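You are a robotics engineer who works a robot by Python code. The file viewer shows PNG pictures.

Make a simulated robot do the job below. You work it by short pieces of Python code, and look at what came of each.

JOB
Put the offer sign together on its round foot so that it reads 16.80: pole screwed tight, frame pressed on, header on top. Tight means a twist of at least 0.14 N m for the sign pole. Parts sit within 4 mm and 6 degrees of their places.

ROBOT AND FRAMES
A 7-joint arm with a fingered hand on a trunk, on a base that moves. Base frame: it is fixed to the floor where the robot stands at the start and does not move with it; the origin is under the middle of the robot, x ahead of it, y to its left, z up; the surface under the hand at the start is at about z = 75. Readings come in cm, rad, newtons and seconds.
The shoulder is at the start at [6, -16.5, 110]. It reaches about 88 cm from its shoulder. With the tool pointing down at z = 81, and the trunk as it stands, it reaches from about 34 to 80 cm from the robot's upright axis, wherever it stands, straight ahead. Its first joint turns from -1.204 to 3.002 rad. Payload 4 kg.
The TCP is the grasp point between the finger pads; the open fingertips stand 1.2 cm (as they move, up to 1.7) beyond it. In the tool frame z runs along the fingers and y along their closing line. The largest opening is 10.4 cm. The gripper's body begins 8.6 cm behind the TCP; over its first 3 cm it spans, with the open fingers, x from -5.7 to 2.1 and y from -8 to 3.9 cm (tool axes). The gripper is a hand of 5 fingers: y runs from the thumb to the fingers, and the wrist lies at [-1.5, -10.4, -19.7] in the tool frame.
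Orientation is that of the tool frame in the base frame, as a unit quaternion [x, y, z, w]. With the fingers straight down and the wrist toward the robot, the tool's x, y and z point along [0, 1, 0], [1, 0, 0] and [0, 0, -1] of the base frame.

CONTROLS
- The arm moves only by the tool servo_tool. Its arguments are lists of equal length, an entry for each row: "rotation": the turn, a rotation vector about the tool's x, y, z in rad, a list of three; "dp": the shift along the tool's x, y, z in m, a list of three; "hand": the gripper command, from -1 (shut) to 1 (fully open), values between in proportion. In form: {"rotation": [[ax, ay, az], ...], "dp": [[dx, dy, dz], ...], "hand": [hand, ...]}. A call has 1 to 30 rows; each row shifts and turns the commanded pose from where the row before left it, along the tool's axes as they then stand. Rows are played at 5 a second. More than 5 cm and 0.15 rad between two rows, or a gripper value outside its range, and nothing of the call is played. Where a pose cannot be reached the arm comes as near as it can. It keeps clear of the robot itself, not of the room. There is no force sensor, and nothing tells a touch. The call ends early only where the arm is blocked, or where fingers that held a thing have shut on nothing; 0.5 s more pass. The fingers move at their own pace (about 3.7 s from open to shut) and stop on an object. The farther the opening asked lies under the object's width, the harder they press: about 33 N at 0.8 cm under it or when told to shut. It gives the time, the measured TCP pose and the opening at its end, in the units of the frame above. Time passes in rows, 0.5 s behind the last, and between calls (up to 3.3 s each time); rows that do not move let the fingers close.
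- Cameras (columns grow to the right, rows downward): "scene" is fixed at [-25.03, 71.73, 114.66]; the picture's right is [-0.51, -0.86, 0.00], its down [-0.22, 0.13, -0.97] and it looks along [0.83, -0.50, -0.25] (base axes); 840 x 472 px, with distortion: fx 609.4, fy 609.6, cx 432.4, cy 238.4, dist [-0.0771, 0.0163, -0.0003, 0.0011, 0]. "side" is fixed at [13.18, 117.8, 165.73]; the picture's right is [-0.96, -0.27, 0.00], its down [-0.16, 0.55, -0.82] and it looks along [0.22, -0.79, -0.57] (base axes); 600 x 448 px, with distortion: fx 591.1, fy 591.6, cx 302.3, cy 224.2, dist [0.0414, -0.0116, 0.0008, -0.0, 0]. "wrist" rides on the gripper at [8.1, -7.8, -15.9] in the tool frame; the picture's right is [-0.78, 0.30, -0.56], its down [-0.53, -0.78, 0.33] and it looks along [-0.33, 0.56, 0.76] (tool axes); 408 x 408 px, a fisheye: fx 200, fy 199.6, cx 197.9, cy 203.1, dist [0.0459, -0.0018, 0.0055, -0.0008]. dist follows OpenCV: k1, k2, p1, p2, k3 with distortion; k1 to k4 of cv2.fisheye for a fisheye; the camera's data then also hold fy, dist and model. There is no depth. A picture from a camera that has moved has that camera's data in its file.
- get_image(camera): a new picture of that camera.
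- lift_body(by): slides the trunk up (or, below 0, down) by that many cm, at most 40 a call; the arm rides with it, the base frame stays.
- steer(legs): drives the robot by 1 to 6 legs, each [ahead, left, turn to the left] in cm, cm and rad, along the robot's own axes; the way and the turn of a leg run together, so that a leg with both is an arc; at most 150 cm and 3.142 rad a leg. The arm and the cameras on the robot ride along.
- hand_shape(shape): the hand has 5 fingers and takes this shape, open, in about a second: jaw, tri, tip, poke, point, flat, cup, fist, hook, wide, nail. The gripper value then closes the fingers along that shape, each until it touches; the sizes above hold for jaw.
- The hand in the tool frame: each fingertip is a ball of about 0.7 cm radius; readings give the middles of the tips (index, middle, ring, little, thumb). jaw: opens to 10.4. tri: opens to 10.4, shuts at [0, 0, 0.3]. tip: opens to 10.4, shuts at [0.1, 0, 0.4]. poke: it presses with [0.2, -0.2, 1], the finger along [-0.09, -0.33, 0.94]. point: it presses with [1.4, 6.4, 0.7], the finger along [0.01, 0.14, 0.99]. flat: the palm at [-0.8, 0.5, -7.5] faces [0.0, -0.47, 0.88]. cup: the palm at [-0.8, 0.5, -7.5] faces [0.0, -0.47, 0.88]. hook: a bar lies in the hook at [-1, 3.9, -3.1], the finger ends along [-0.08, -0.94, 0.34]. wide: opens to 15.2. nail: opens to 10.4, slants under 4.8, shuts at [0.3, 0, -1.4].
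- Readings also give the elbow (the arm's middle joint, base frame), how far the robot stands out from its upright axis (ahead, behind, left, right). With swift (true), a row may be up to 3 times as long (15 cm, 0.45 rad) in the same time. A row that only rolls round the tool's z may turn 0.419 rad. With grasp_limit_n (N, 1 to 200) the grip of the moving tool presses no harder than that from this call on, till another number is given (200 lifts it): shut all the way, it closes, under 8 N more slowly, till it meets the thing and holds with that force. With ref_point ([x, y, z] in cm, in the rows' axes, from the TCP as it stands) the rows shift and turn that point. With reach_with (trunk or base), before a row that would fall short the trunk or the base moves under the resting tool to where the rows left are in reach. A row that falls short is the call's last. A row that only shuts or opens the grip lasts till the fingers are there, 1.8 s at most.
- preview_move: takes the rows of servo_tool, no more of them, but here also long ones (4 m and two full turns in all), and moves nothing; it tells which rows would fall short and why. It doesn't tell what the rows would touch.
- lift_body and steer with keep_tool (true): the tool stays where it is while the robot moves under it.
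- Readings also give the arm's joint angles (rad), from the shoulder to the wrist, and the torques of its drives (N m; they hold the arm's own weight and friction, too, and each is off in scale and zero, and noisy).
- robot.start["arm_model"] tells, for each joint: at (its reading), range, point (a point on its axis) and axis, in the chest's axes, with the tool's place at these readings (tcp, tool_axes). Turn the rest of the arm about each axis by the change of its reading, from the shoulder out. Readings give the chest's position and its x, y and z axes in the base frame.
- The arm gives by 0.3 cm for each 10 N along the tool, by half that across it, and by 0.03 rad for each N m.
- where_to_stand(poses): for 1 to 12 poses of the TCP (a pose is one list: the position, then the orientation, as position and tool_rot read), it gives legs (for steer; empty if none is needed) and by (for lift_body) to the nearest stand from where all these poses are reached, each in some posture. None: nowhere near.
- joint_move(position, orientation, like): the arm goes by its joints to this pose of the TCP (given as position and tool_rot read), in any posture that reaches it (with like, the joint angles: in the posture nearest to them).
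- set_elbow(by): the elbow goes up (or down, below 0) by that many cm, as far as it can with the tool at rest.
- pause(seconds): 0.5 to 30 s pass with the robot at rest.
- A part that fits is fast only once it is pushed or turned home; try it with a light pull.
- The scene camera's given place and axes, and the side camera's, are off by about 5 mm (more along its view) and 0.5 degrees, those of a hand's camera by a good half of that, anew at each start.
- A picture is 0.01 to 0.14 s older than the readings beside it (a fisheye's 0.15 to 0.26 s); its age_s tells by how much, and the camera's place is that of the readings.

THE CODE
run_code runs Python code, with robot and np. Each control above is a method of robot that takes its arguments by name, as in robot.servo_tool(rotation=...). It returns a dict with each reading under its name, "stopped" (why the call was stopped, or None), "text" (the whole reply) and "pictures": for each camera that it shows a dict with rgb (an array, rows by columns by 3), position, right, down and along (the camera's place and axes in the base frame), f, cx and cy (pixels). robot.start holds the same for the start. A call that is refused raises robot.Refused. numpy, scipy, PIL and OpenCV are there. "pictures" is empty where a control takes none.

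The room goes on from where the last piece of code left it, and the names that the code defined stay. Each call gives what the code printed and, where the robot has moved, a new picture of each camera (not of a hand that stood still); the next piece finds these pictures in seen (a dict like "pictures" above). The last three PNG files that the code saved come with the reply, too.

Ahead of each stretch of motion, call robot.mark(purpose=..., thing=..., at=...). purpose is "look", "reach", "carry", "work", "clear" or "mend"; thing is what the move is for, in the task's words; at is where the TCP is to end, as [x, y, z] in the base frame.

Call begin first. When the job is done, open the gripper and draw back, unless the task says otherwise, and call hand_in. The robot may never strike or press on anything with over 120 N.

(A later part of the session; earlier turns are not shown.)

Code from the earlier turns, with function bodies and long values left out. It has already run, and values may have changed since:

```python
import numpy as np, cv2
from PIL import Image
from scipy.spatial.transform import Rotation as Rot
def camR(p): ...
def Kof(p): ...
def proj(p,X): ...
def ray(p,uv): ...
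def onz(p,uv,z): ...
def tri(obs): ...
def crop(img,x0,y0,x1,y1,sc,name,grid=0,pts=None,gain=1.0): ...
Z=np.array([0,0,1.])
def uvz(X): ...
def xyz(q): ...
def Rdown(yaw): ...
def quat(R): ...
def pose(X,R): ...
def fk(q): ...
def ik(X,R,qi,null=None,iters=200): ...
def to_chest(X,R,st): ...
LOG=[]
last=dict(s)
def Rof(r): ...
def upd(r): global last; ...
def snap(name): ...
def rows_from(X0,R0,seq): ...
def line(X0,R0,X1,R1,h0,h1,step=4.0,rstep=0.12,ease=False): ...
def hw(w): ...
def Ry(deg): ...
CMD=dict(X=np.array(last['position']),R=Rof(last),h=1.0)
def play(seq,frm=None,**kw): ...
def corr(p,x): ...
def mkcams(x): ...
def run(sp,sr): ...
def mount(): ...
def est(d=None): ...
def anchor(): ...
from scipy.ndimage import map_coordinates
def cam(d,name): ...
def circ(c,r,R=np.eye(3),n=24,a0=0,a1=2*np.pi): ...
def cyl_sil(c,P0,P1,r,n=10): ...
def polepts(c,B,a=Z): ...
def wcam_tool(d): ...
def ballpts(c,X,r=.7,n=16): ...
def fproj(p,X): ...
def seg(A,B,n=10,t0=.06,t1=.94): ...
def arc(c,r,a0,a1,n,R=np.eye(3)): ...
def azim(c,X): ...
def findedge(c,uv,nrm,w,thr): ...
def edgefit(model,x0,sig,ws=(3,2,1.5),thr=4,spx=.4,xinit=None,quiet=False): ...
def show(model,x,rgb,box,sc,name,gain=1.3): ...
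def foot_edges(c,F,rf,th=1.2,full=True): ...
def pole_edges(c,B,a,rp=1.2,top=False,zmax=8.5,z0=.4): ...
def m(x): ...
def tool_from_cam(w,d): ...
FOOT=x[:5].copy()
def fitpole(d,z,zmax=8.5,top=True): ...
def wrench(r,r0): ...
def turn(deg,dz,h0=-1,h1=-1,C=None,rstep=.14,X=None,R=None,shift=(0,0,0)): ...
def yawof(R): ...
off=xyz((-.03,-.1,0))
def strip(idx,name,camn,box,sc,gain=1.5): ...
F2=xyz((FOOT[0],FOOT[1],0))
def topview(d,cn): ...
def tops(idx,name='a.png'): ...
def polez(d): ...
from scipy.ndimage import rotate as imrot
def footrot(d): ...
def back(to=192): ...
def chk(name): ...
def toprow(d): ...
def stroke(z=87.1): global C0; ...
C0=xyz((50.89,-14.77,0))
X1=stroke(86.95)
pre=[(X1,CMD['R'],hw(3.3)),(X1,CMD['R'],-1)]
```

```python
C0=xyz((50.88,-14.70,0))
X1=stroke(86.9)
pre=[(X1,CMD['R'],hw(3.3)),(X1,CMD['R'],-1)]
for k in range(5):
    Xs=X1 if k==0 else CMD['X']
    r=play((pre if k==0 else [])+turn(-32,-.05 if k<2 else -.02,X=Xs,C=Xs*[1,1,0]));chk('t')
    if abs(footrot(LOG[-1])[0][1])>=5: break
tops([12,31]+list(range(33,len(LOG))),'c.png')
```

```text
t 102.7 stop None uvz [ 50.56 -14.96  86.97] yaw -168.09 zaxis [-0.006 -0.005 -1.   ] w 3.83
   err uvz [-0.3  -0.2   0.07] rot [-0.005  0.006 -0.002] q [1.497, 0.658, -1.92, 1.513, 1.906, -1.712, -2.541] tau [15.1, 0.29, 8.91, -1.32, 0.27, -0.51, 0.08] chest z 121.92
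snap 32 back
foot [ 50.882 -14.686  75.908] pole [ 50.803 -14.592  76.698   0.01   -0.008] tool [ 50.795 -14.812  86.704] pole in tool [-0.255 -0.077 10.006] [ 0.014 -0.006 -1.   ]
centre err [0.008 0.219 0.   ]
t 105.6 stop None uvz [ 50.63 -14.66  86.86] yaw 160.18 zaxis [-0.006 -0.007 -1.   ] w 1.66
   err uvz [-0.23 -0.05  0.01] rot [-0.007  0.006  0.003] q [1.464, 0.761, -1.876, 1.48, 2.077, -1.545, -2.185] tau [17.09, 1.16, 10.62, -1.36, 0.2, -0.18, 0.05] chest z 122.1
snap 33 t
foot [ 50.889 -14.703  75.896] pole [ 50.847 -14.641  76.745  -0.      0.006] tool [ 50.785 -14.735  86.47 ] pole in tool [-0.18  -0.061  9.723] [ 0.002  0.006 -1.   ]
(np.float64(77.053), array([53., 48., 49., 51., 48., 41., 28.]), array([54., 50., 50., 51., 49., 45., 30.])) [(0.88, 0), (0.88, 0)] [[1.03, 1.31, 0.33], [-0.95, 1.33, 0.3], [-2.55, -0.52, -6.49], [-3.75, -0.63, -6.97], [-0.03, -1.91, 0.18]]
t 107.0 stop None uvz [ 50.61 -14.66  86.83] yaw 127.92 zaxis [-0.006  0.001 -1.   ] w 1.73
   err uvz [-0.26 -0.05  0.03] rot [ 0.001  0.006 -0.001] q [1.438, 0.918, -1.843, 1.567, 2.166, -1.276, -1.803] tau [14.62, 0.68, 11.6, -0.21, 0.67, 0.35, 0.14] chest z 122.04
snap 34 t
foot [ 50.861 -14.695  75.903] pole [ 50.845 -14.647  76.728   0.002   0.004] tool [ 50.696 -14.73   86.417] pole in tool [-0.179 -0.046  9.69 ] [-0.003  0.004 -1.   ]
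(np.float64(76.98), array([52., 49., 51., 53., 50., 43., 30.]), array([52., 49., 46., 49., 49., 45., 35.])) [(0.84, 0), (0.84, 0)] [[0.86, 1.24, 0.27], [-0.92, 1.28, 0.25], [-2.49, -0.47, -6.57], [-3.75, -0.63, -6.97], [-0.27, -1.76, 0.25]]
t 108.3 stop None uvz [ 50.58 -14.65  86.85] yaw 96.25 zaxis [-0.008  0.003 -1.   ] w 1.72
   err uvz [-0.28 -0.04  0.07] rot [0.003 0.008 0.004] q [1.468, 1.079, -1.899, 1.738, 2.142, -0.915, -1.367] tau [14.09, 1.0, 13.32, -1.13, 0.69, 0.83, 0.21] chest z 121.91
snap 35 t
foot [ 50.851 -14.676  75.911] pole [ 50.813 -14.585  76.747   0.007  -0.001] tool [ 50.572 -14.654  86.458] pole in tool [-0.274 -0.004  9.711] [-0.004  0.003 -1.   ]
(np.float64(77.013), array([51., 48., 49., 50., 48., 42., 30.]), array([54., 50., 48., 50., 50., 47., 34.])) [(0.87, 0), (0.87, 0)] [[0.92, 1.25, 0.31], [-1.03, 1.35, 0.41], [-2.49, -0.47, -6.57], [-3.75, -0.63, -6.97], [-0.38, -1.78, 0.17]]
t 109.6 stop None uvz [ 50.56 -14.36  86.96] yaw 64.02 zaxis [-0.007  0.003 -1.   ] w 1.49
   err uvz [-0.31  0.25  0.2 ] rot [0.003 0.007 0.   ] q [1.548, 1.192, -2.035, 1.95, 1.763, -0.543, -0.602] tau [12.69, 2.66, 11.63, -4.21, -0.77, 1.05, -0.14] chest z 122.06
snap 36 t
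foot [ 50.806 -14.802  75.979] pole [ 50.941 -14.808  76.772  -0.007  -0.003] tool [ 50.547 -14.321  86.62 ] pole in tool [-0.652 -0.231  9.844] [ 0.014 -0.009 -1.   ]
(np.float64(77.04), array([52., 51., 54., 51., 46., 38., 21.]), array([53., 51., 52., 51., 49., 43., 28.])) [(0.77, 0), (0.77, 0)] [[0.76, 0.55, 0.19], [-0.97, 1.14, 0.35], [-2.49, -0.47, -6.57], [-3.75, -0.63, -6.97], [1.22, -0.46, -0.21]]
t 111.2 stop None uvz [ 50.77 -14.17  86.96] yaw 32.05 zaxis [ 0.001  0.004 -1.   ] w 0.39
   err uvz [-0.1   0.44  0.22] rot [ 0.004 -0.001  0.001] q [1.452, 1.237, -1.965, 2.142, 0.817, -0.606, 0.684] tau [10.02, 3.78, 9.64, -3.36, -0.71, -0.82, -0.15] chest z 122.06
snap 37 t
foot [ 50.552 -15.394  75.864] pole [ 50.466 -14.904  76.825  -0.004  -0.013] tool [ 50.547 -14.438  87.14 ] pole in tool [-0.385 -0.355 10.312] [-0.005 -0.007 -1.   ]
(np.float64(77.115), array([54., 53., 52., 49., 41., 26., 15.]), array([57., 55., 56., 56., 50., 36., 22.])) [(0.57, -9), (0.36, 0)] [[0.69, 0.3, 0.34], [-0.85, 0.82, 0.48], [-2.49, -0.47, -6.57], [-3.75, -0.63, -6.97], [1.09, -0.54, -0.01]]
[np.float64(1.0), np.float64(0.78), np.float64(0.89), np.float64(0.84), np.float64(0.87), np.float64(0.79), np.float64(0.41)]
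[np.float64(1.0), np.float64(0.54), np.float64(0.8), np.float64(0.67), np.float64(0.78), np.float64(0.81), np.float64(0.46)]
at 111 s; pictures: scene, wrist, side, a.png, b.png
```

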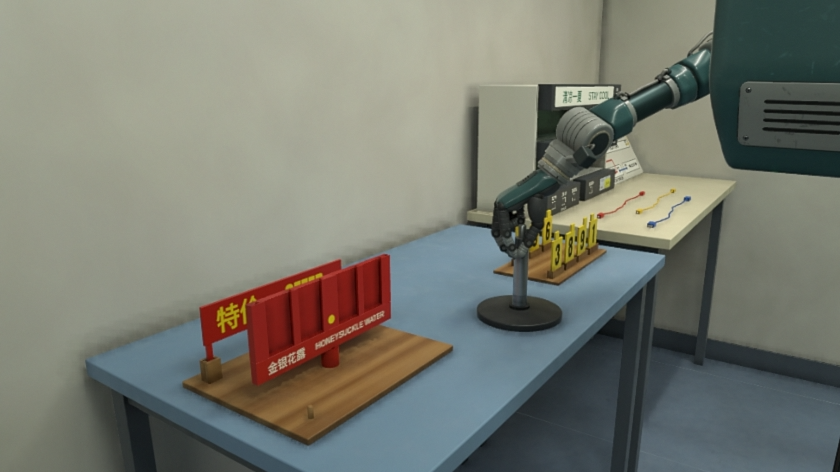

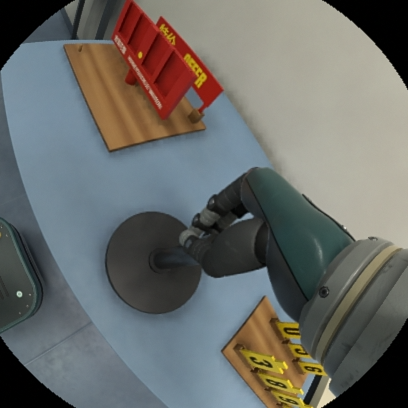

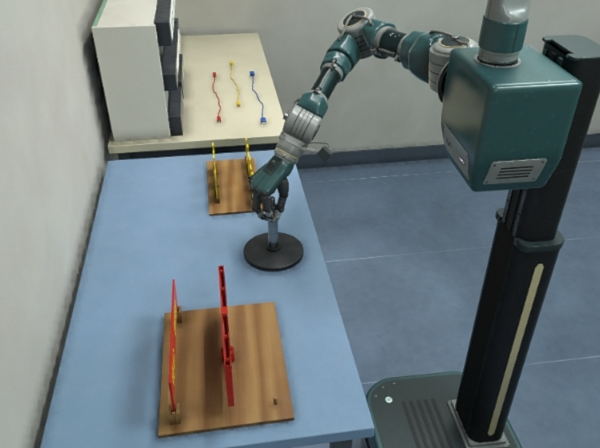

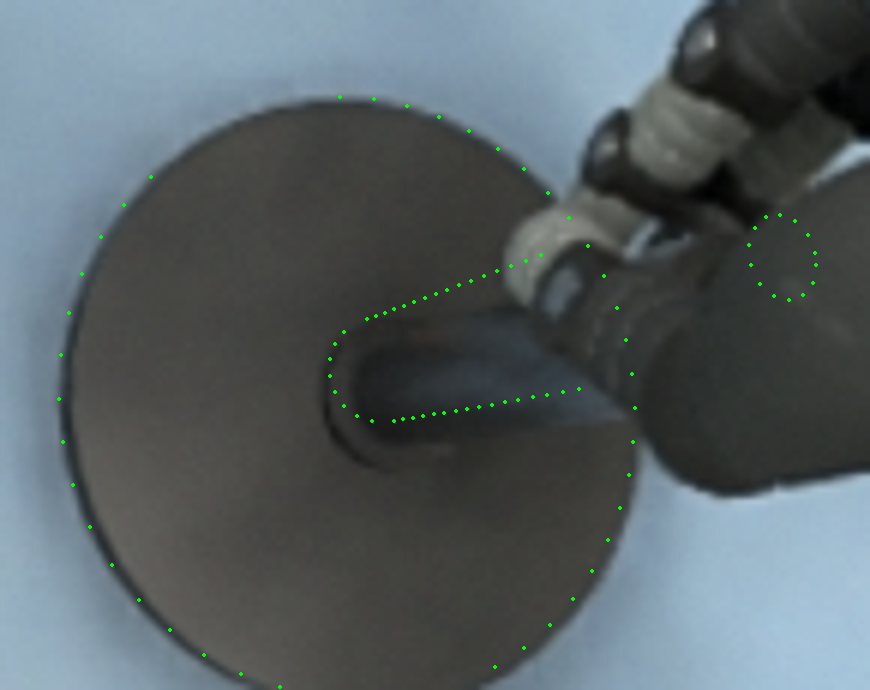

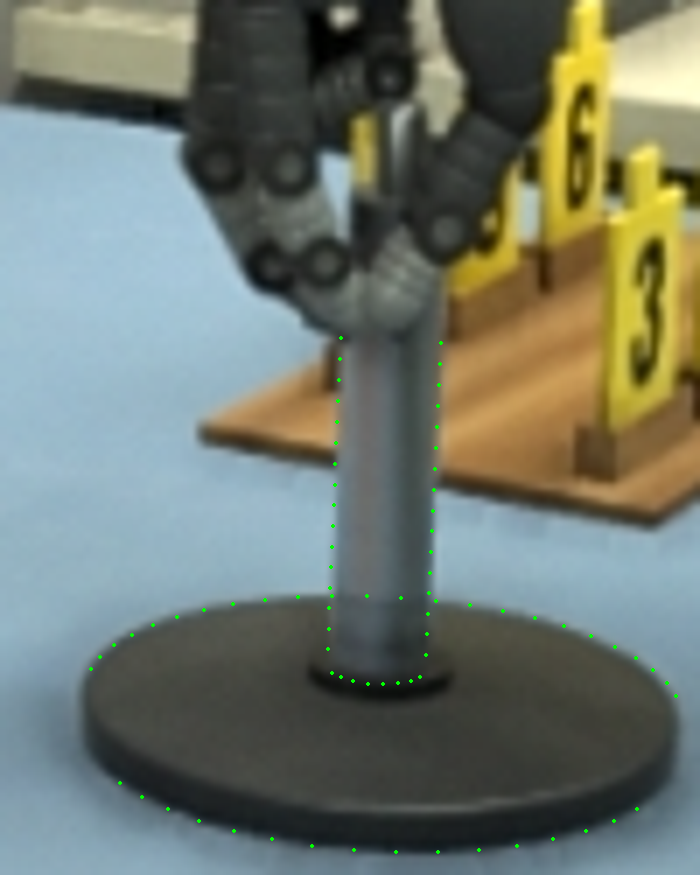

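```python
for a,b in [(35,28),(34,27),(33,27),(36,24),(37,29),(37,30),(24,21),(25,22),(31,25)]: print(a,b,wrench(LOG[a]['r'],LOG[b]['r']))
def fitfoot(d,F0,pole=True):
    cs,cd,cw=cam(d,'scene'),cam(d,'side'),cam(d,'wrist')
    def m(x):
        F=xyz(x[0:3]);w=corr(cw,x[3:9]);o=[]
        for c in (cs,cd,w):
            o+=foot_edges(c,F,FOOT[3],FOOT[4])
            if pole: o+=pole_edges(c,F+[0,0,1],Z,1.22,zmax=8)[:2]
        return o
    x,sd=edgefit(m,list(F0)+[0]*6,[.5,.5,.03]+[.2]*3+[.003]*3,quiet=True,ws=(4,2.5,1.5))
    Xt,Rt=tool_from_cam(corr(cw,x[3:9]),d)
    print('foot',x[:3],'tool',uvz(Xt),'axis in tool',Rt.T@(xyz((x[0],x[1],Xt[2]))-Xt))
    show(m,x,d['wrist']['rgb'],(95,185,240,320),6,'a.png')
    return x,Xt,Rt
for i in (33,34,35,36): fitfoot(LOG[i],FOOT[:3])
x,Xt,Rt=fitfoot(LOG[-1],(50.55,-15.4,75.9))
ref=[topview(LOG[12],cn) for cn in('scene','side')]
def footrot2(d,F):
    global F2
    F2=xyz((F[0],F[1],0));o=[]
    for a,cn in zip(ref,('scene','side')):
        b=np.clip(topview(d,cn),-1.5,1.5);a=np.clip(a,-1.5,1.5)
        u_,g=max((np.corrcoef(imrot(a,g,reshape=False,order=1).ravel(),b.ravel())[0,1],g) for g in range(-60,61,1));o.append((round(float(u_),2),g))
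    return o
print(footrot2(LOG[-1],x))
im=np.vstack([np.hstack([a,topview(LOG[-1],cn)]) for a,cn in zip(ref,('scene','side'))]);Image.fromarray(np.clip(128+im*45,0,255).astype(np.uint8)).resize((600,600)).save('b.png')
strip([33,34,35,36,37],'c.png','wrist',(170,190,245,280),4,1.6)
```

```text
35 28 [ 5.64  1.16  5.09 -0.02  0.32 -0.03]
34 27 [-1.54  1.54  2.66 -0.25 -0.27 -0.24]
33 27 [ 0.32 -1.33  4.75 -0.19 -0.08  0.05]
36 24 [10.91 -5.69  0.82  0.11  0.56  0.28]
37 29 [ 5.67 -8.94 -0.03  0.48  0.41  0.49]
37 30 [ 8.76 -9.45  0.31  0.4   1.44  0.72]
24 21 [-0.18 -0.43 -0.07  0.05  0.09  0.12]
25 22 [ 0.77  0.8   0.2  -0.16  0.21 -0.06]
31 25 [-3.94  2.31  2.9  -0.03 -0.39  0.16]
foot [ 50.87  -14.681  75.908] tool [ 50.746 -14.706  86.551] axis in tool [-0.065 -0.108 -0.001]
foot [ 50.867 -14.678  75.91 ] tool [ 50.724 -14.695  86.457] axis in tool [-0.124 -0.075 -0.   ]
foot [ 50.863 -14.66   75.917] tool [ 50.65  -14.67   86.596] axis in tool [-0.213 -0.013 -0.001]
foot [ 50.885 -14.813  75.965] tool [ 50.604 -14.382  86.56 ] axis in tool [-0.442 -0.264 -0.003]
foot [ 50.52  -15.227  75.928] tool [ 50.675 -14.07   86.717] axis in tool [-0.897 -0.748 -0.004]
[(0.74, -4), (0.71, -5)]
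at 111 s; pictures: a.png, b.png, c.png
```

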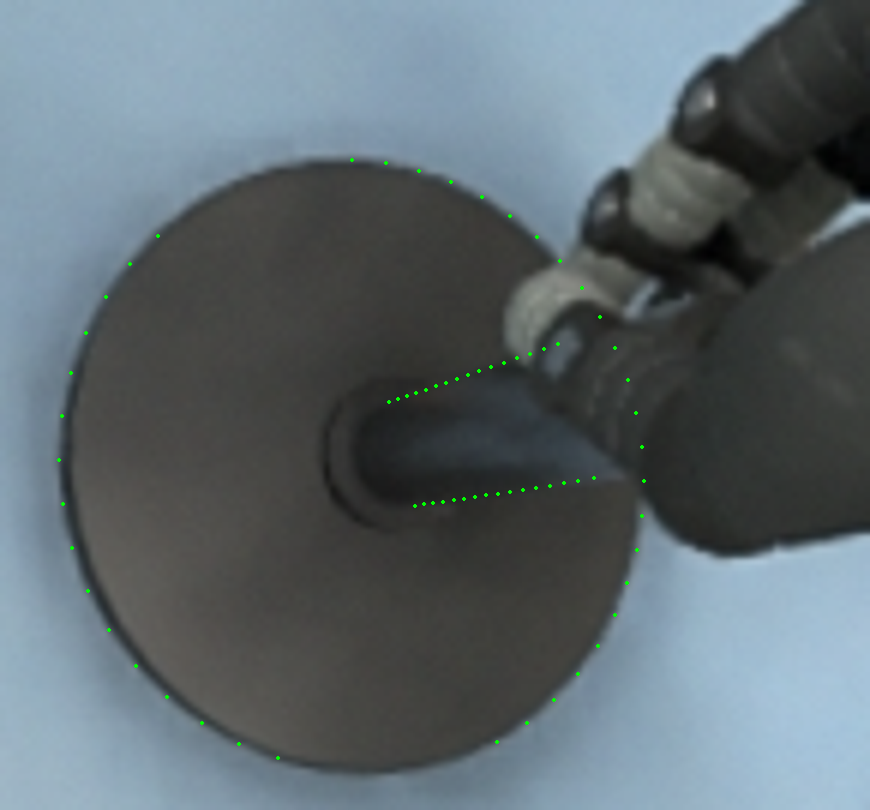

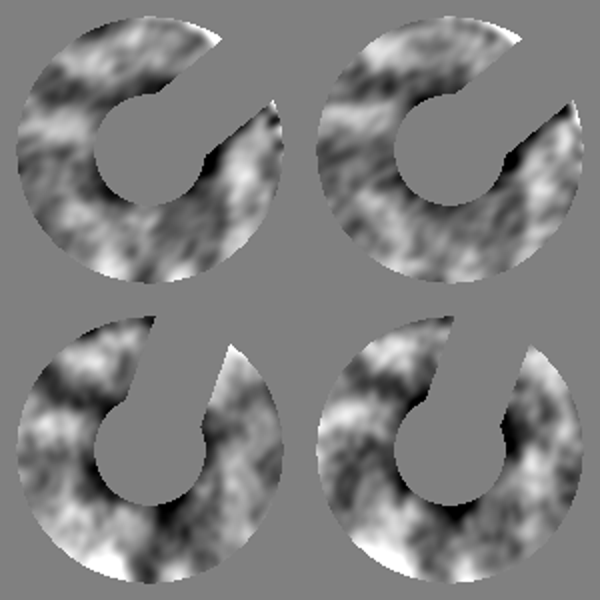

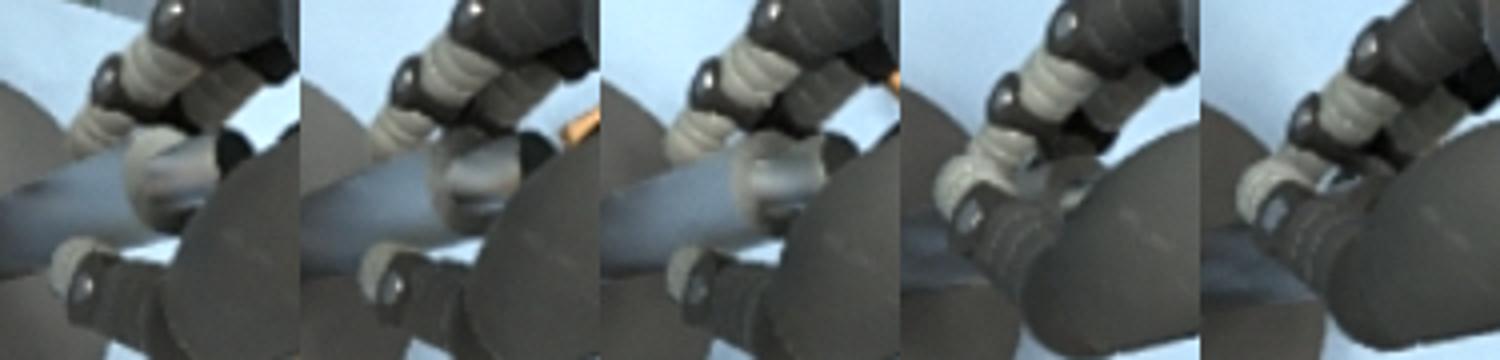

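```python
robot.mark(purpose='mend',thing='sign pole',at=xyz((50.5,-15.25,86.8)).tolist())
r0=last
r=play([(CMD['X'],CMD['R'],hw(4.4))]);d=snap('opened');print(wrench(r0,r),r['fingertips'])
x,Xt,Rt=fitfoot(d,(50.52,-15.23,75.905))
FP=x[:3].copy()
CMD.update(X=Xt,R=Rot.from_matrix([Rt,Rof(r)]).mean().as_matrix())
R1=Ry(24)
X1=xyz((FP[0],FP[1],86.75))-R1@[.12,.05,0]
r=play(line(CMD['X'],CMD['R'],X1,R1,hw(4.4),hw(4.0),step=.4));d=snap('centred')
x,Xt,Rt=fitfoot(d,FP)
```

```text
t 112.6 stop None uvz [ 50.69 -14.62  86.77] yaw 32.16 zaxis [-0.006 -0.    -1.   ] w 4.42
   err uvz [-0.18 -0.01  0.03] rot [-0.     0.006  0.003] q [1.454, 1.239, -1.965, 2.136, 0.834, -0.611, 0.668] tau [9.9, 0.77, 9.41, 0.63, -0.15, 0.66, 0.05] chest z 122.1
snap 38 opened
[ 3.15 -7.49 -0.41  0.03  0.44  0.06] [[0.82, 2.95, 0.42], [-0.92, 2.91, 0.45], [-2.52, -0.74, -5.48], [-3.8, -0.85, -6.21], [-0.01, -3.02, 0.31]]
foot [ 50.496 -15.296  75.907] tool [ 50.768 -14.571  86.603] axis in tool [-0.47  -0.615  0.003]
t 113.7 stop None uvz [ 50.32 -15.56  86.98] yaw 23.93 zaxis [ 0.003 -0.    -1.   ] w 3.88
   err uvz [-0.18 -0.13  0.23] rot [-0.    -0.003 -0.001] q [1.398, 1.265, -1.916, 2.182, 0.686, -0.695, 0.888] tau [9.93, 1.82, 9.12, 1.15, -0.25, 0.65, 0.03] chest z 122.1
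snap 39 centred
foot [ 50.493 -15.286  75.912] tool [ 50.422 -15.352  86.637] axis in tool [0.032 0.092 0.   ]
at 114 s; pictures: scene, wrist, side, a.png
```

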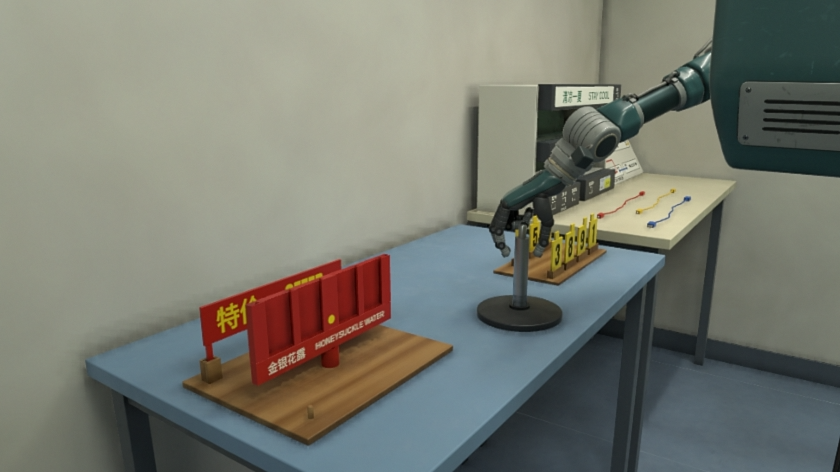

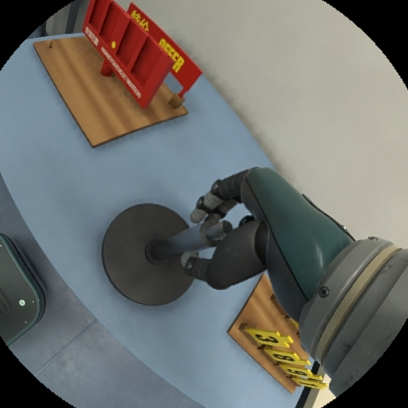

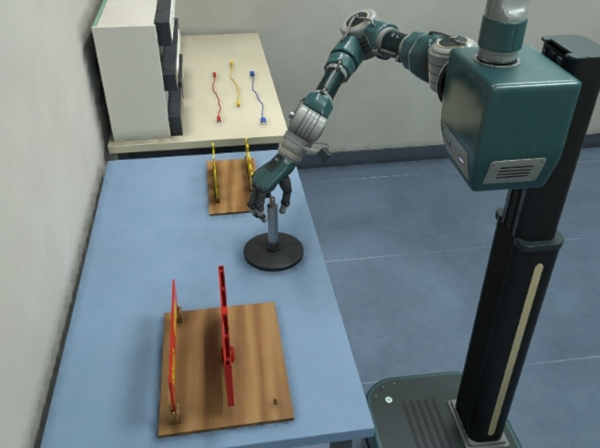

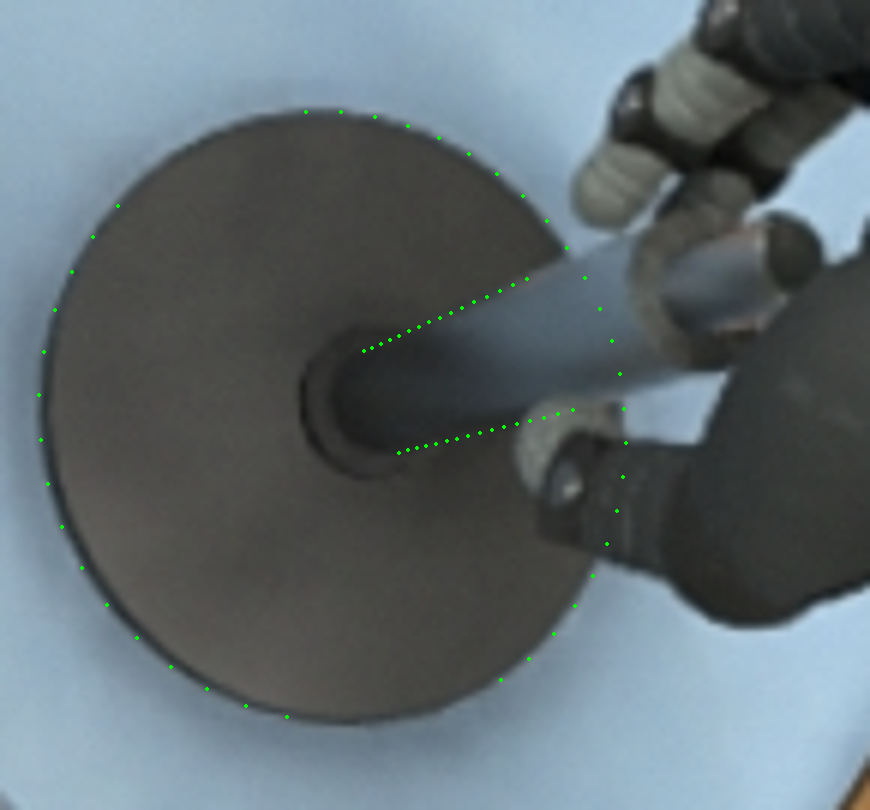

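```python
FP=x[:3].copy()
robot.mark(purpose='work',thing='sign pole',at=CMD['X'].tolist())
CA=(CMD['X']+CMD['R']@[.06,.08,0])*[1,1,0]
ro=last
r=play([(CMD['X'],CMD['R'],-1)],grasp_limit_n=30);d=snap('gripped');rg=r;print(wrench(r,ro),r['fingertips'])
for k in range(2):
    r=play(turn(-12,-.05,C=CA,rstep=.08));d=snap('tw');w=wrench(r,rg);print(w,r['fingertips'])
    x,Xt,Rt=fitfoot(d,FP);print(footrot2(d,x))
    if np.hypot(w[0],w[1])>8: break
strip(range(39,len(LOG)),'c.png','wrist',(150,190,245,280),4,1.6)
```

```text
t 115.5 stop None uvz [ 50.41 -15.57  87.03] yaw 24.03 zaxis [ 0.006 -0.    -1.   ] w 1.42
   err uvz [-0.08 -0.14  0.28] rot [-0.    -0.006  0.001] q [1.398, 1.267, -1.916, 2.18, 0.686, -0.689, 0.885] tau [9.43, 1.73, 8.89, 0.92, -0.17, 0.38, 0.11] chest z 122.1
snap 40 gripped
[ 0.29  0.42 -0.98 -0.19  0.1  -0.19] [[0.88, 1.54, 0.45], [-0.78, 1.41, 0.41], [-2.52, -0.71, -6.05], [-3.58, -0.71, -6.68], [0.09, -1.61, 0.24]]
t 116.6 stop None uvz [ 50.46 -15.69  86.93] yaw 11.76 zaxis [ 0.004 -0.002 -1.   ] w 1.3
   err uvz [-0.02 -0.27  0.23] rot [-0.002 -0.004 -0.004] q [1.358, 1.234, -1.888, 2.224, 0.532, -0.866, 1.194] tau [8.3, 0.55, 7.79, 3.65, 0.26, 1.26, 0.28] chest z 122.13
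snap 41 tw
[-4.51  3.44 -0.72  0.19 -0.66 -0.04] [[0.97, 1.42, 0.39], [-0.51, 1.42, 0.4], [-2.49, -0.52, -6.5], [-3.64, -0.55, -7.03], [-0.13, -1.7, 0.28]]
foot [ 50.482 -15.275  75.916] tool [ 50.398 -15.333  86.688] axis in tool [0.04  0.095 0.   ]
[(0.74, -4), (0.64, -6)]
t 117.8 stop None uvz [ 50.39 -15.49  86.86] yaw 0.31 zaxis [ 0.008 -0.002 -1.   ] w 1.22
   err uvz [-0.07 -0.1   0.21] rot [-0.002 -0.008  0.005] q [1.306, 1.187, -1.843, 2.255, 0.457, -1.054, 1.426] tau [9.05, 1.43, 7.63, 1.92, 0.01, 0.45, 0.27] chest z 122.14
snap 42 tw
[-2.69  1.2  -1.15 -0.05 -0.51 -0.23] [[0.91, 1.4, 0.41], [-0.68, 1.42, 0.44], [-2.49, -0.52, -6.5], [-3.61, -0.51, -7.11], [-0.5, -1.59, 0.23]]
foot [ 50.484 -15.277  75.914] tool [ 50.531 -15.329  86.676] axis in tool [ 0.052 -0.047 -0.001]
[(0.76, -4), (0.66, -6)]
at 118 s; pictures: scene, wrist, side, a.png, c.png
```

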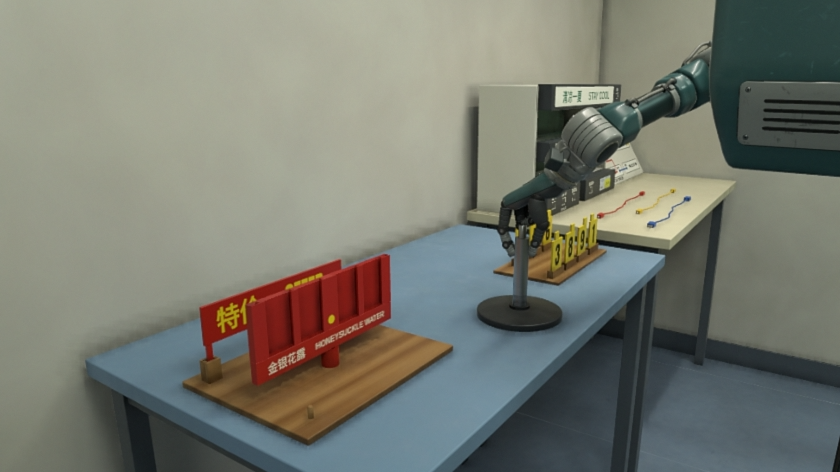

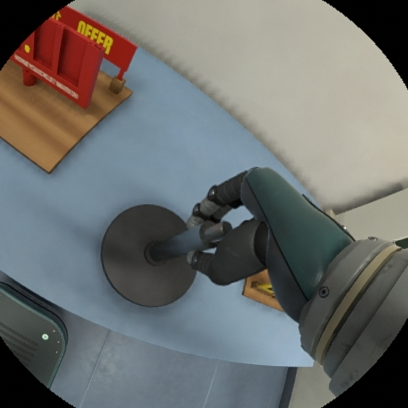

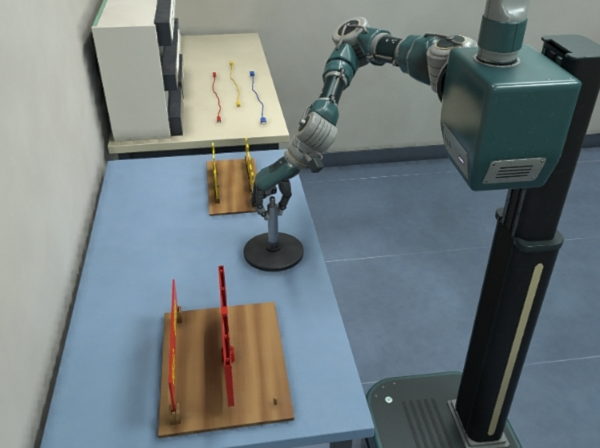

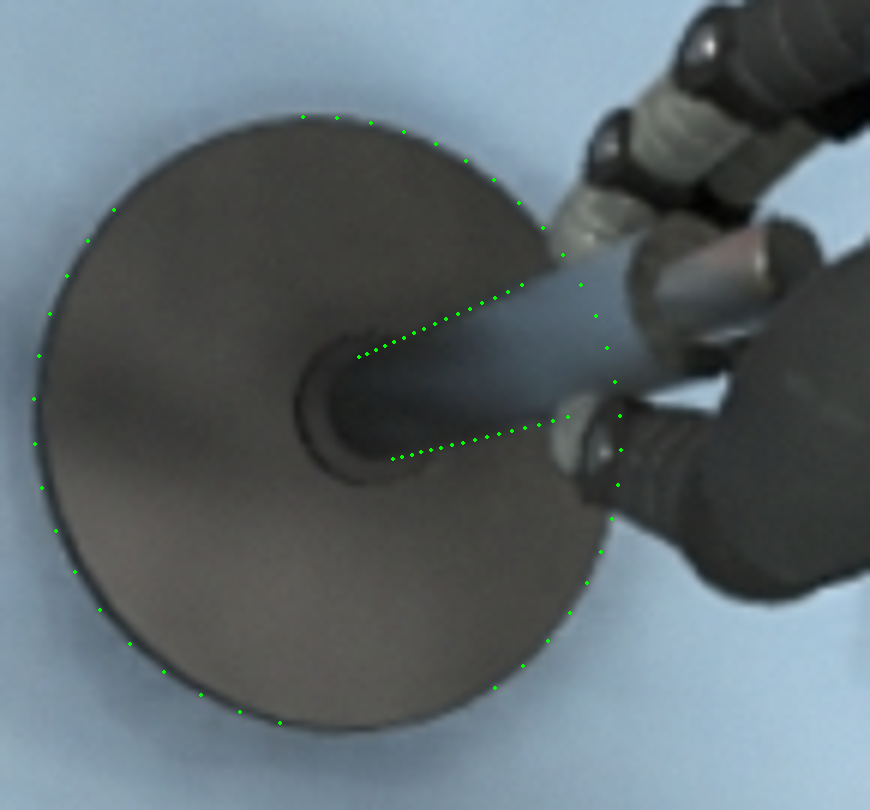

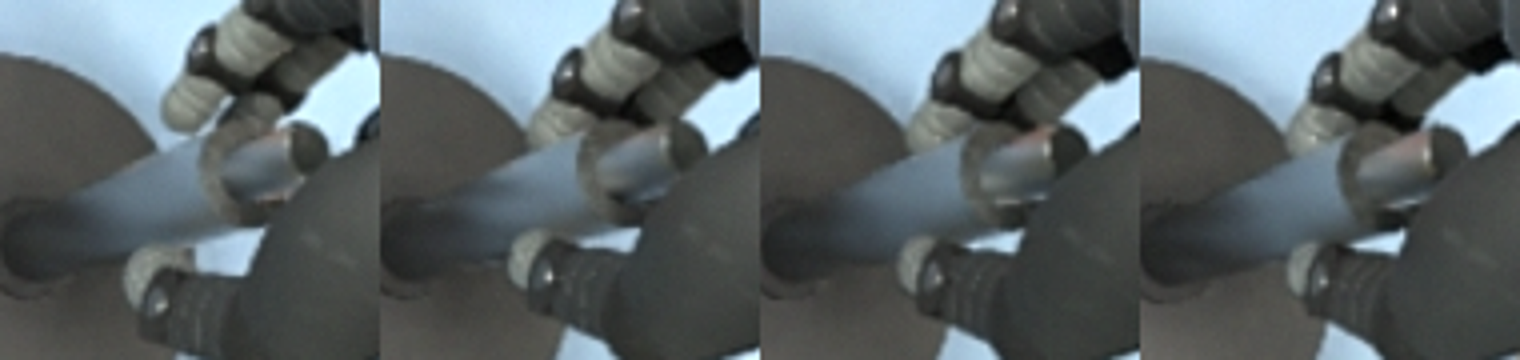

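```python
r=play(turn(-10,-.02,C=CA,rstep=.08));d=snap('tw');print(wrench(r,rg),r['fingertips'])
x,Xt,Rt=fitfoot(d,FP);print(footrot2(d,x))
L=[r]+[robot.pause(seconds=.5)]
robot.mark(purpose='clear',thing='sign pole',at=(CMD['X']+[0,0,8]).tolist())
r=play([(CMD['X'],CMD['R'],hw(4.6))]);d=snap('released')
print([l['joint torques'] for l in L]);print([wrench(l,r) for l in L])
x,Xt,Rt=fitfoot(d,FP);print(footrot2(d,x))
strip(range(40,len(LOG)),'c.png','wrist',(150,190,245,280),3,1.6)
```

```text
t 118.9 stop None uvz [ 50.02 -15.95  86.92] yaw -10.38 zaxis [ 0.001 -0.006 -1.   ] w 0.95
   err uvz [-0.44 -0.57  0.29] rot [-0.006 -0.001 -0.007] q [1.316, 1.133, -1.855, 2.264, 0.457, -1.216, 1.613] tau [10.58, -1.91, 11.85, 2.36, -1.03, 2.36, 0.59] chest z 122.08
snap 43 tw
[ 5.28  7.99 -0.71  0.11 -0.35 -0.03] [[1.0, 1.72, 0.43], [-1.05, -0.2, -0.15], [-2.49, -0.52, -6.5], [-3.61, -0.51, -7.11], [0.02, -1.33, 0.17]]
foot [ 50.404 -15.07   75.938] tool [ 50.197 -15.748  86.705] axis in tool [ 0.705  0.081 -0.004]
[(0.75, -3), (0.71, -4)]
t 121.2 stop None uvz [ 50.37 -15.35  86.94] yaw -10.22 zaxis [ 0.001 -0.002 -1.   ] w 4.69
   err uvz [-0.09  0.03  0.31] rot [-0.002 -0.001 -0.004] q [1.314, 1.127, -1.852, 2.264, 0.456, -1.215, 1.616] tau [10.11, 1.42, 8.7, 1.05, -0.55, 0.09, 0.09] chest z 122.02
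snap 44 released
[[10.58, -1.91, 11.85, 2.36, -1.03, 2.36, 0.59], [11.42, -2.15, 12.01, 2.43, -1.11, 2.31, 0.57]]
[array([ 5.67,  7.31, -0.92,  0.53,  0.04,  0.18]), array([5.9 , 7.65, 0.36, 0.41, 0.15, 0.13])]
foot [ 50.4   -15.079  75.914] tool [ 50.462 -15.279  86.613] axis in tool [ 0.186 -0.096 -0.   ]
[(0.76, -2), (0.69, -4)]
at 121 s; pictures: scene, wrist, side, a.png, c.png
```

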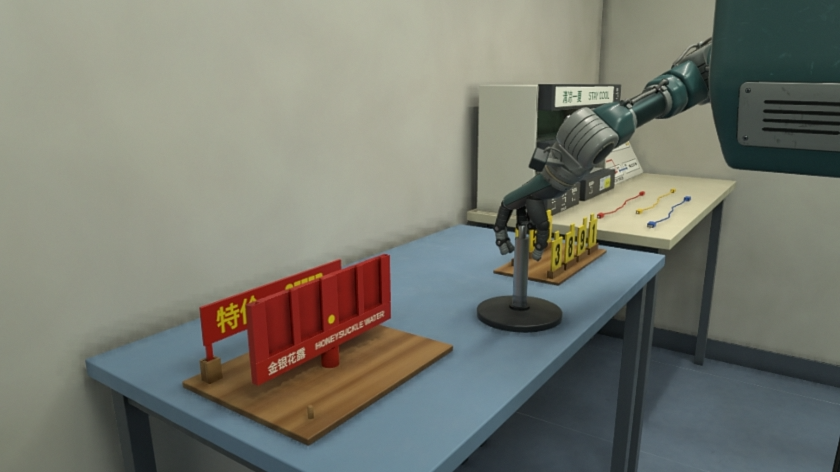

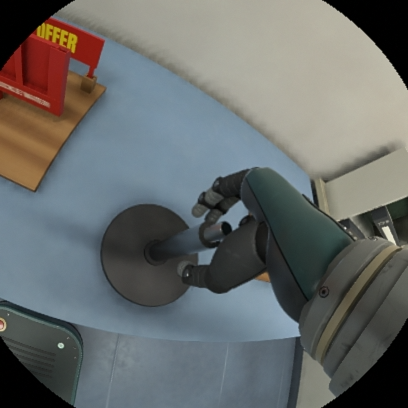

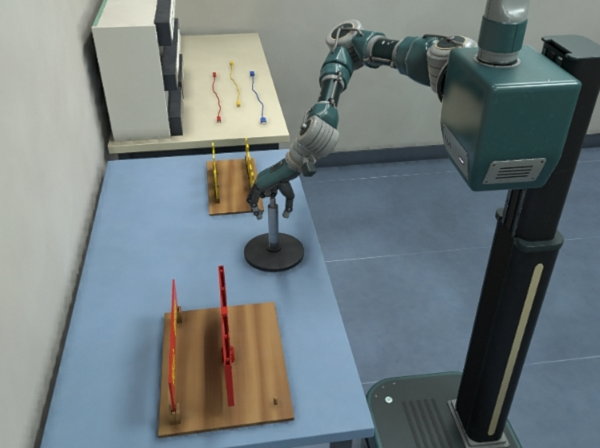

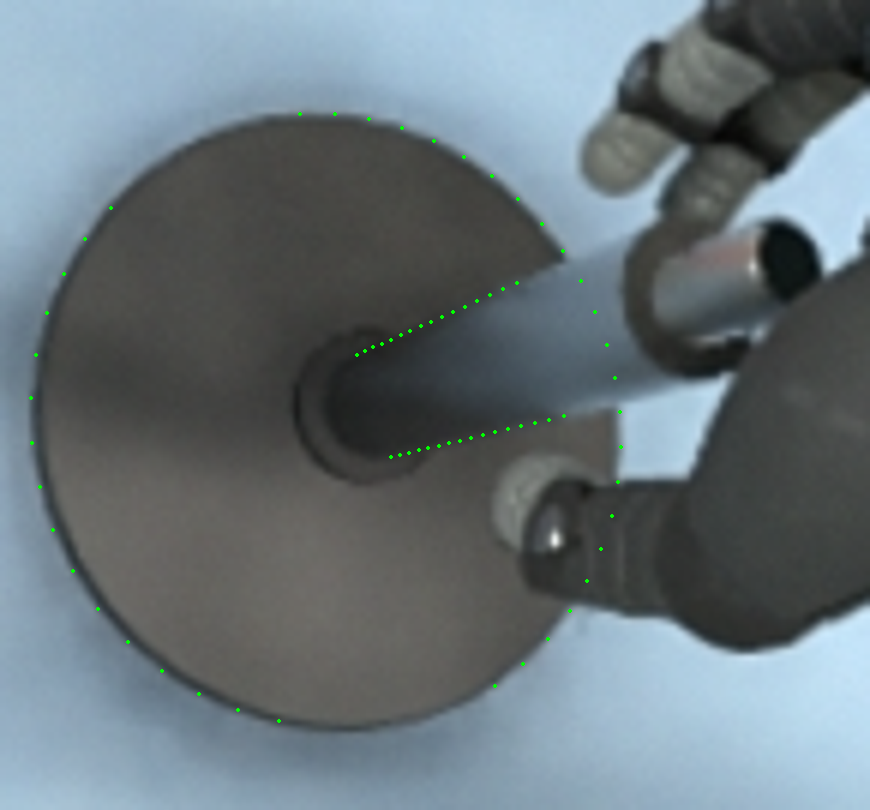

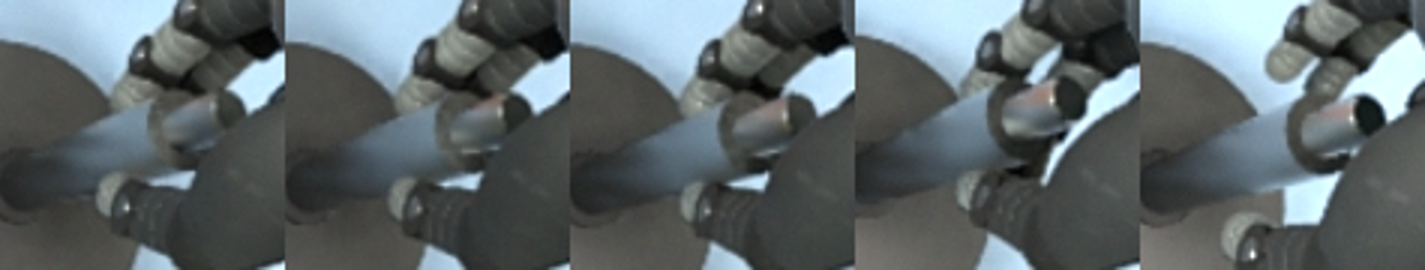

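```python
from scipy.ndimage import gaussian_filter as gf
FT={}
import io,contextlib
def quiet(f,*a,**k):
    with contextlib.redirect_stdout(io.StringIO()): return f(*a,**k)
for i in range(26,45):
    F0=(50.87,-14.68,75.905) if i<37 else (50.5,-15.25,75.905) if i<43 else (50.4,-15.08,75.905)
    FT[i]=quiet(fitfoot,LOG[i],F0)[0]
def unwrap(i,cn):
    x=FT[i];c=cam(LOG[i],cn)
    if cn=='wrist': c=corr(c,x[3:9])
    F=xyz((x[0],x[1],0));az=azim(c,F);a,z=np.meshgrid(az+np.radians(np.linspace(-60,60,41)),np.linspace(85.3,77.6,120))
    Pp=F+np.stack([1.2*np.cos(a).ravel(),1.2*np.sin(a).ravel(),z.ravel()],1);uv=fproj(c,Pp)
    im=map_coordinates(c['rgb'].astype(float).mean(2),[uv[:,1],uv[:,0]],order=3).reshape(a.shape)
    return gf(im,1.0)-gf(im,(7,1.0))
im=np.vstack([np.hstack([np.pad(unwrap(i,cn),2,constant_values=-9) for i in range(26,45)]) for cn in ('scene','side','wrist')])
Image.fromarray(np.clip(128+im*50,0,255).astype(np.uint8)).resize((im.shape[1]*2,im.shape[0]*2)).save('a.png')
for i in range(26,45): print(i,round(yawof(Rof(LOG[i]['r']))),np.array(LOG[i]['r']['fingertips'])[[0,1,4],:2].ravel(),LOG[i]['r']['joint torques'])
```

```text
26 -168 [ 0.94  2.63 -0.92  2.65  0.04 -2.47] [15.82, 0.09, 8.99, -1.39, 0.36, -0.52, 0.16]
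27 145 [ 0.83  1.28 -0.89  1.21 -0.01 -1.87] [14.72, 0.73, 10.03, -1.22, 0.29, 0.32, -0.08]
28 98 [ 1.07  1.15 -1.    1.24 -0.09 -1.96] [11.6, 1.55, 9.05, 0.01, 0.31, -0.23, 0.14]
29 51 [ 0.86  1.2  -1.    1.24 -0.02 -1.78] [9.06, 0.44, 8.31, 1.55, 0.2, 0.21, 0.25]
30 4 [ 0.94  1.35 -1.01  1.33  0.03 -1.88] [8.68, 0.83, 8.02, 2.89, -0.09, 0.51, 0.2]
31 -43 [ 0.94  1.35 -0.78  1.29  0.03 -1.88] [10.27, -0.16, 8.0, 3.61, 0.12, 0.52, 0.07]
32 -168 [ 0.88  2.68 -0.95  2.55 -0.05 -2.74] [15.1, 0.29, 8.91, -1.32, 0.27, -0.51, 0.08]
33 160 [ 1.03  1.31 -0.95  1.33 -0.03 -1.91] [17.09, 1.16, 10.62, -1.36, 0.2, -0.18, 0.05]
34 128 [ 0.86  1.24 -0.92  1.28 -0.27 -1.76] [14.62, 0.68, 11.6, -0.21, 0.67, 0.35, 0.14]
35 96 [ 0.92  1.25 -1.03  1.35 -0.38 -1.78] [14.09, 1.0, 13.32, -1.13, 0.69, 0.83, 0.21]
36 64 [ 0.76  0.55 -0.97  1.14  1.22 -0.46] [12.69, 2.66, 11.63, -4.21, -0.77, 1.05, -0.14]
37 32 [ 0.69  0.3  -0.85  0.82  1.09 -0.54] [10.02, 3.78, 9.64, -3.36, -0.71, -0.82, -0.15]
38 32 [ 0.82  2.95 -0.92  2.91 -0.01 -3.02] [9.9, 0.77, 9.41, 0.63, -0.15, 0.66, 0.05]
39 24 [ 0.78  2.7  -0.79  2.62 -0.03 -2.74] [9.93, 1.82, 9.12, 1.15, -0.25, 0.65, 0.03]
40 24 [ 0.88  1.54 -0.78  1.41  0.09 -1.61] [9.43, 1.73, 8.89, 0.92, -0.17, 0.38, 0.11]
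41 12 [ 0.97  1.42 -0.51  1.42 -0.13 -1.7 ] [8.3, 0.55, 7.79, 3.65, 0.26, 1.26, 0.28]
42 0 [ 0.91  1.4  -0.68  1.42 -0.5  -1.59] [9.05, 1.43, 7.63, 1.92, 0.01, 0.45, 0.27]
43 -10 [ 1.    1.72 -1.05 -0.2   0.02 -1.33] [10.58, -1.91, 11.85, 2.36, -1.03, 2.36, 0.59]
44 -10 [ 0.9   2.96 -0.94  3.02  0.09 -3.09] [10.11, 1.42, 8.7, 1.05, -0.55, 0.09, 0.09]
at 121 s; pictures: a.png
```

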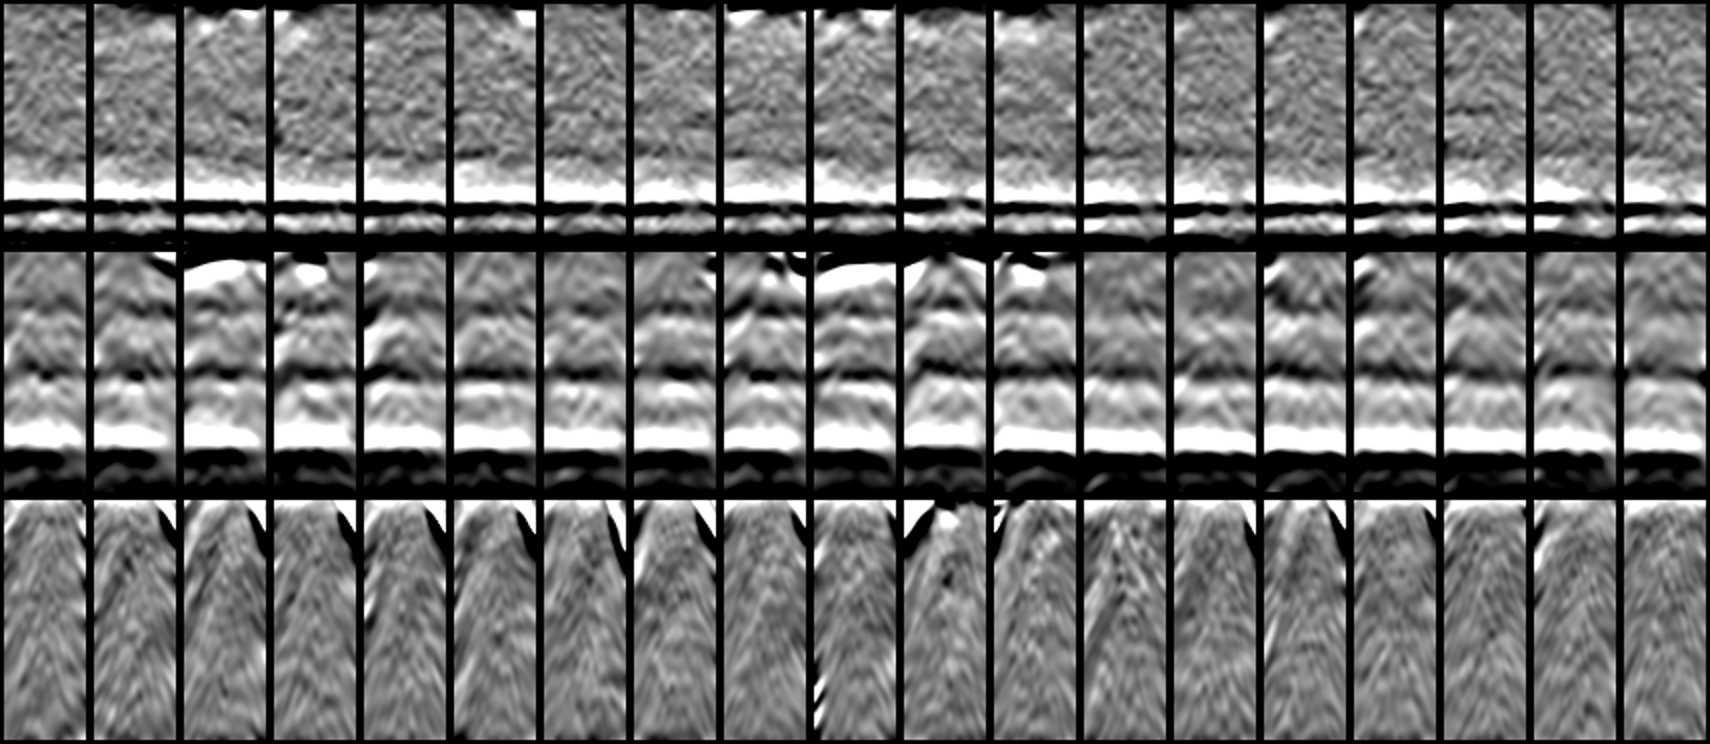

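```python
def wristM(r):
    x_,R_,Pp,Aa=fk(np.array(r['joint angles']));A=Aa[4:7]@R_
    rr=np.array([1.5,10.4,20.05]);c=np.linalg.solve(A.T,rr/rr[2])
    return c,np.linalg.solve(A,np.array(r['joint torques'][4:7]))
free=[0,1,2,3,4,5,6,14,17,20,23,26,32,38,39,44]
for i,d in enumerate(LOG):
    c,M=wristM(d['r']);print(i,'free' if i in free else '    ',round(yawof(Rof(d['r']))),c.round(2),M.round(2),'Mz',round(c@d['r']['joint torques'][4:7],2))
```

```text
0 free -25 [-0.11 -0.18  1.06] [-0.77  0.23 -0.05] Mz 0.01
1 free -1 [-0.11 -0.18  1.06] [-0.64  0.24 -0.05] Mz 0.03
2 free -1 [-0.11 -0.18  1.06] [-0.73  0.2  -0.05] Mz -0.0
3 free 51 [-0.15 -0.13  1.12] [-0.75  0.11  0.13] Mz 0.13
4 free 90 [-0.22  0.    1.19] [-0.84 -0.08  0.25] Mz 0.14
5 free 90 [-0.26  0.01  1.27] [-0.7   0.02  0.1 ] Mz 0.06
6 free 90 [-0.26  0.02  1.27] [-0.73 -0.09  0.2 ] Mz 0.09
7      90 [-0.26  0.02  1.27] [-0.7  -0.06  0.16] Mz 0.07
8      165 [0.04 0.2  1.12] [-0.75  0.13  0.03] Mz 0.04
9      165 [0.04 0.2  1.12] [-0.74  0.09  0.16] Mz 0.15
10      165 [0.04 0.2  1.12] [-0.74  0.13  0.  ] Mz 0.01
11      165 [0.04 0.2  1.12] [-0.53 -0.34  0.22] Mz 0.0
12      75 [-0.23  0.09  1.26] [-0.77 -0.19  0.36] Mz 0.2
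13      -40 [ 0.12 -0.17  1.14] [ 0.43  1.44 -0.69] Mz 0.08
14 free -170 [0.1  0.18 1.14] [-0.54  0.04  0.14] Mz 0.12
15      75 [-0.25  0.09  1.28] [-1.3   0.7   0.11] Mz 0.38
16      -40 [ 0.13 -0.16  1.14] [-0.02  1.54 -0.56] Mz 0.24
17 free -168 [0.11 0.17 1.13] [-0.79  0.13  0.12] Mz 0.12
18      74 [-0.26  0.1   1.3 ] [-1.45  0.25  0.35] Mz 0.37
19      -42 [ 0.15 -0.14  1.14] [ 0.34  1.31 -0.61] Mz 0.09
20 free -168 [0.11 0.17 1.13] [-0.67  0.13  0.1 ] Mz 0.12
21      75 [-0.27  0.1   1.32] [-0.37  0.2   0.14] Mz 0.21
22      -42 [ 0.16 -0.13  1.13] [0.1  0.29 0.  ] Mz 0.16
23 free -168 [0.11 0.17 1.13] [-0.67  0.1   0.17] Mz 0.17
24      75 [-0.28  0.1   1.32] [-0.31  0.32 -0.  ] Mz 0.14
25      -42 [ 0.16 -0.13  1.13] [ 0.12  0.25 -0.05] Mz 0.09
26 free -168 [0.11 0.17 1.13] [-0.65  0.07  0.14] Mz 0.13
27      145 [0.01 0.2  1.11] [-0.14 -0.38  0.19] Mz -0.02
28      98 [-0.13  0.17  1.19] [-0.23  0.31 -0.06] Mz 0.09
29      51 [-0.42 -0.06  1.49] [-0.21  0.1   0.24] Mz 0.27
30      4 [ 0.05 -0.2   1.09] [-0.32  0.49 -0.12] Mz 0.11
31      -43 [ 0.16 -0.12  1.13] [ 0.38  0.34 -0.17] Mz 0.04
32 free -168 [0.11 0.17 1.13] [-0.58  0.09  0.03] Mz 0.04
33      160 [0.05 0.2  1.11] [-0.27  0.06  0.02] Mz 0.03
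34      128 [-0.03  0.2   1.12] [-0.56 -0.31  0.41] Mz 0.21
35      96 [-0.14  0.17  1.2 ] [-0.86 -0.41  0.57] Mz 0.29
36      64 [-0.38  0.04  1.44] [-0.15 -1.39  0.87] Mz 0.14
37      32 [-0.17 -0.18  1.25] [-0.02 -1.14  0.67] Mz 0.08
38 free 32 [-0.18 -0.17  1.25] [-0.72  0.15 -0.05] Mz -0.03
39 free 24 [-0.09 -0.19  1.18] [-0.74  0.21 -0.12] Mz -0.07
40      24 [-0.1  -0.19  1.18] [-0.55  0.1   0.06] Mz 0.07
41      12 [ 0.   -0.2   1.11] [-0.37  1.13 -0.5 ] Mz 0.06
42      0 [ 0.05 -0.2   1.08] [-0.21  0.5  -0.04] Mz 0.2
43      -10 [ 0.09 -0.18  1.08] [-1.22  2.28 -0.98] Mz 0.11
44 free -10 [ 0.09 -0.18  1.08] [-0.62  0.15  0.  ] Mz 0.03
at 121 s; pictures: none, as the robot has not moved
```

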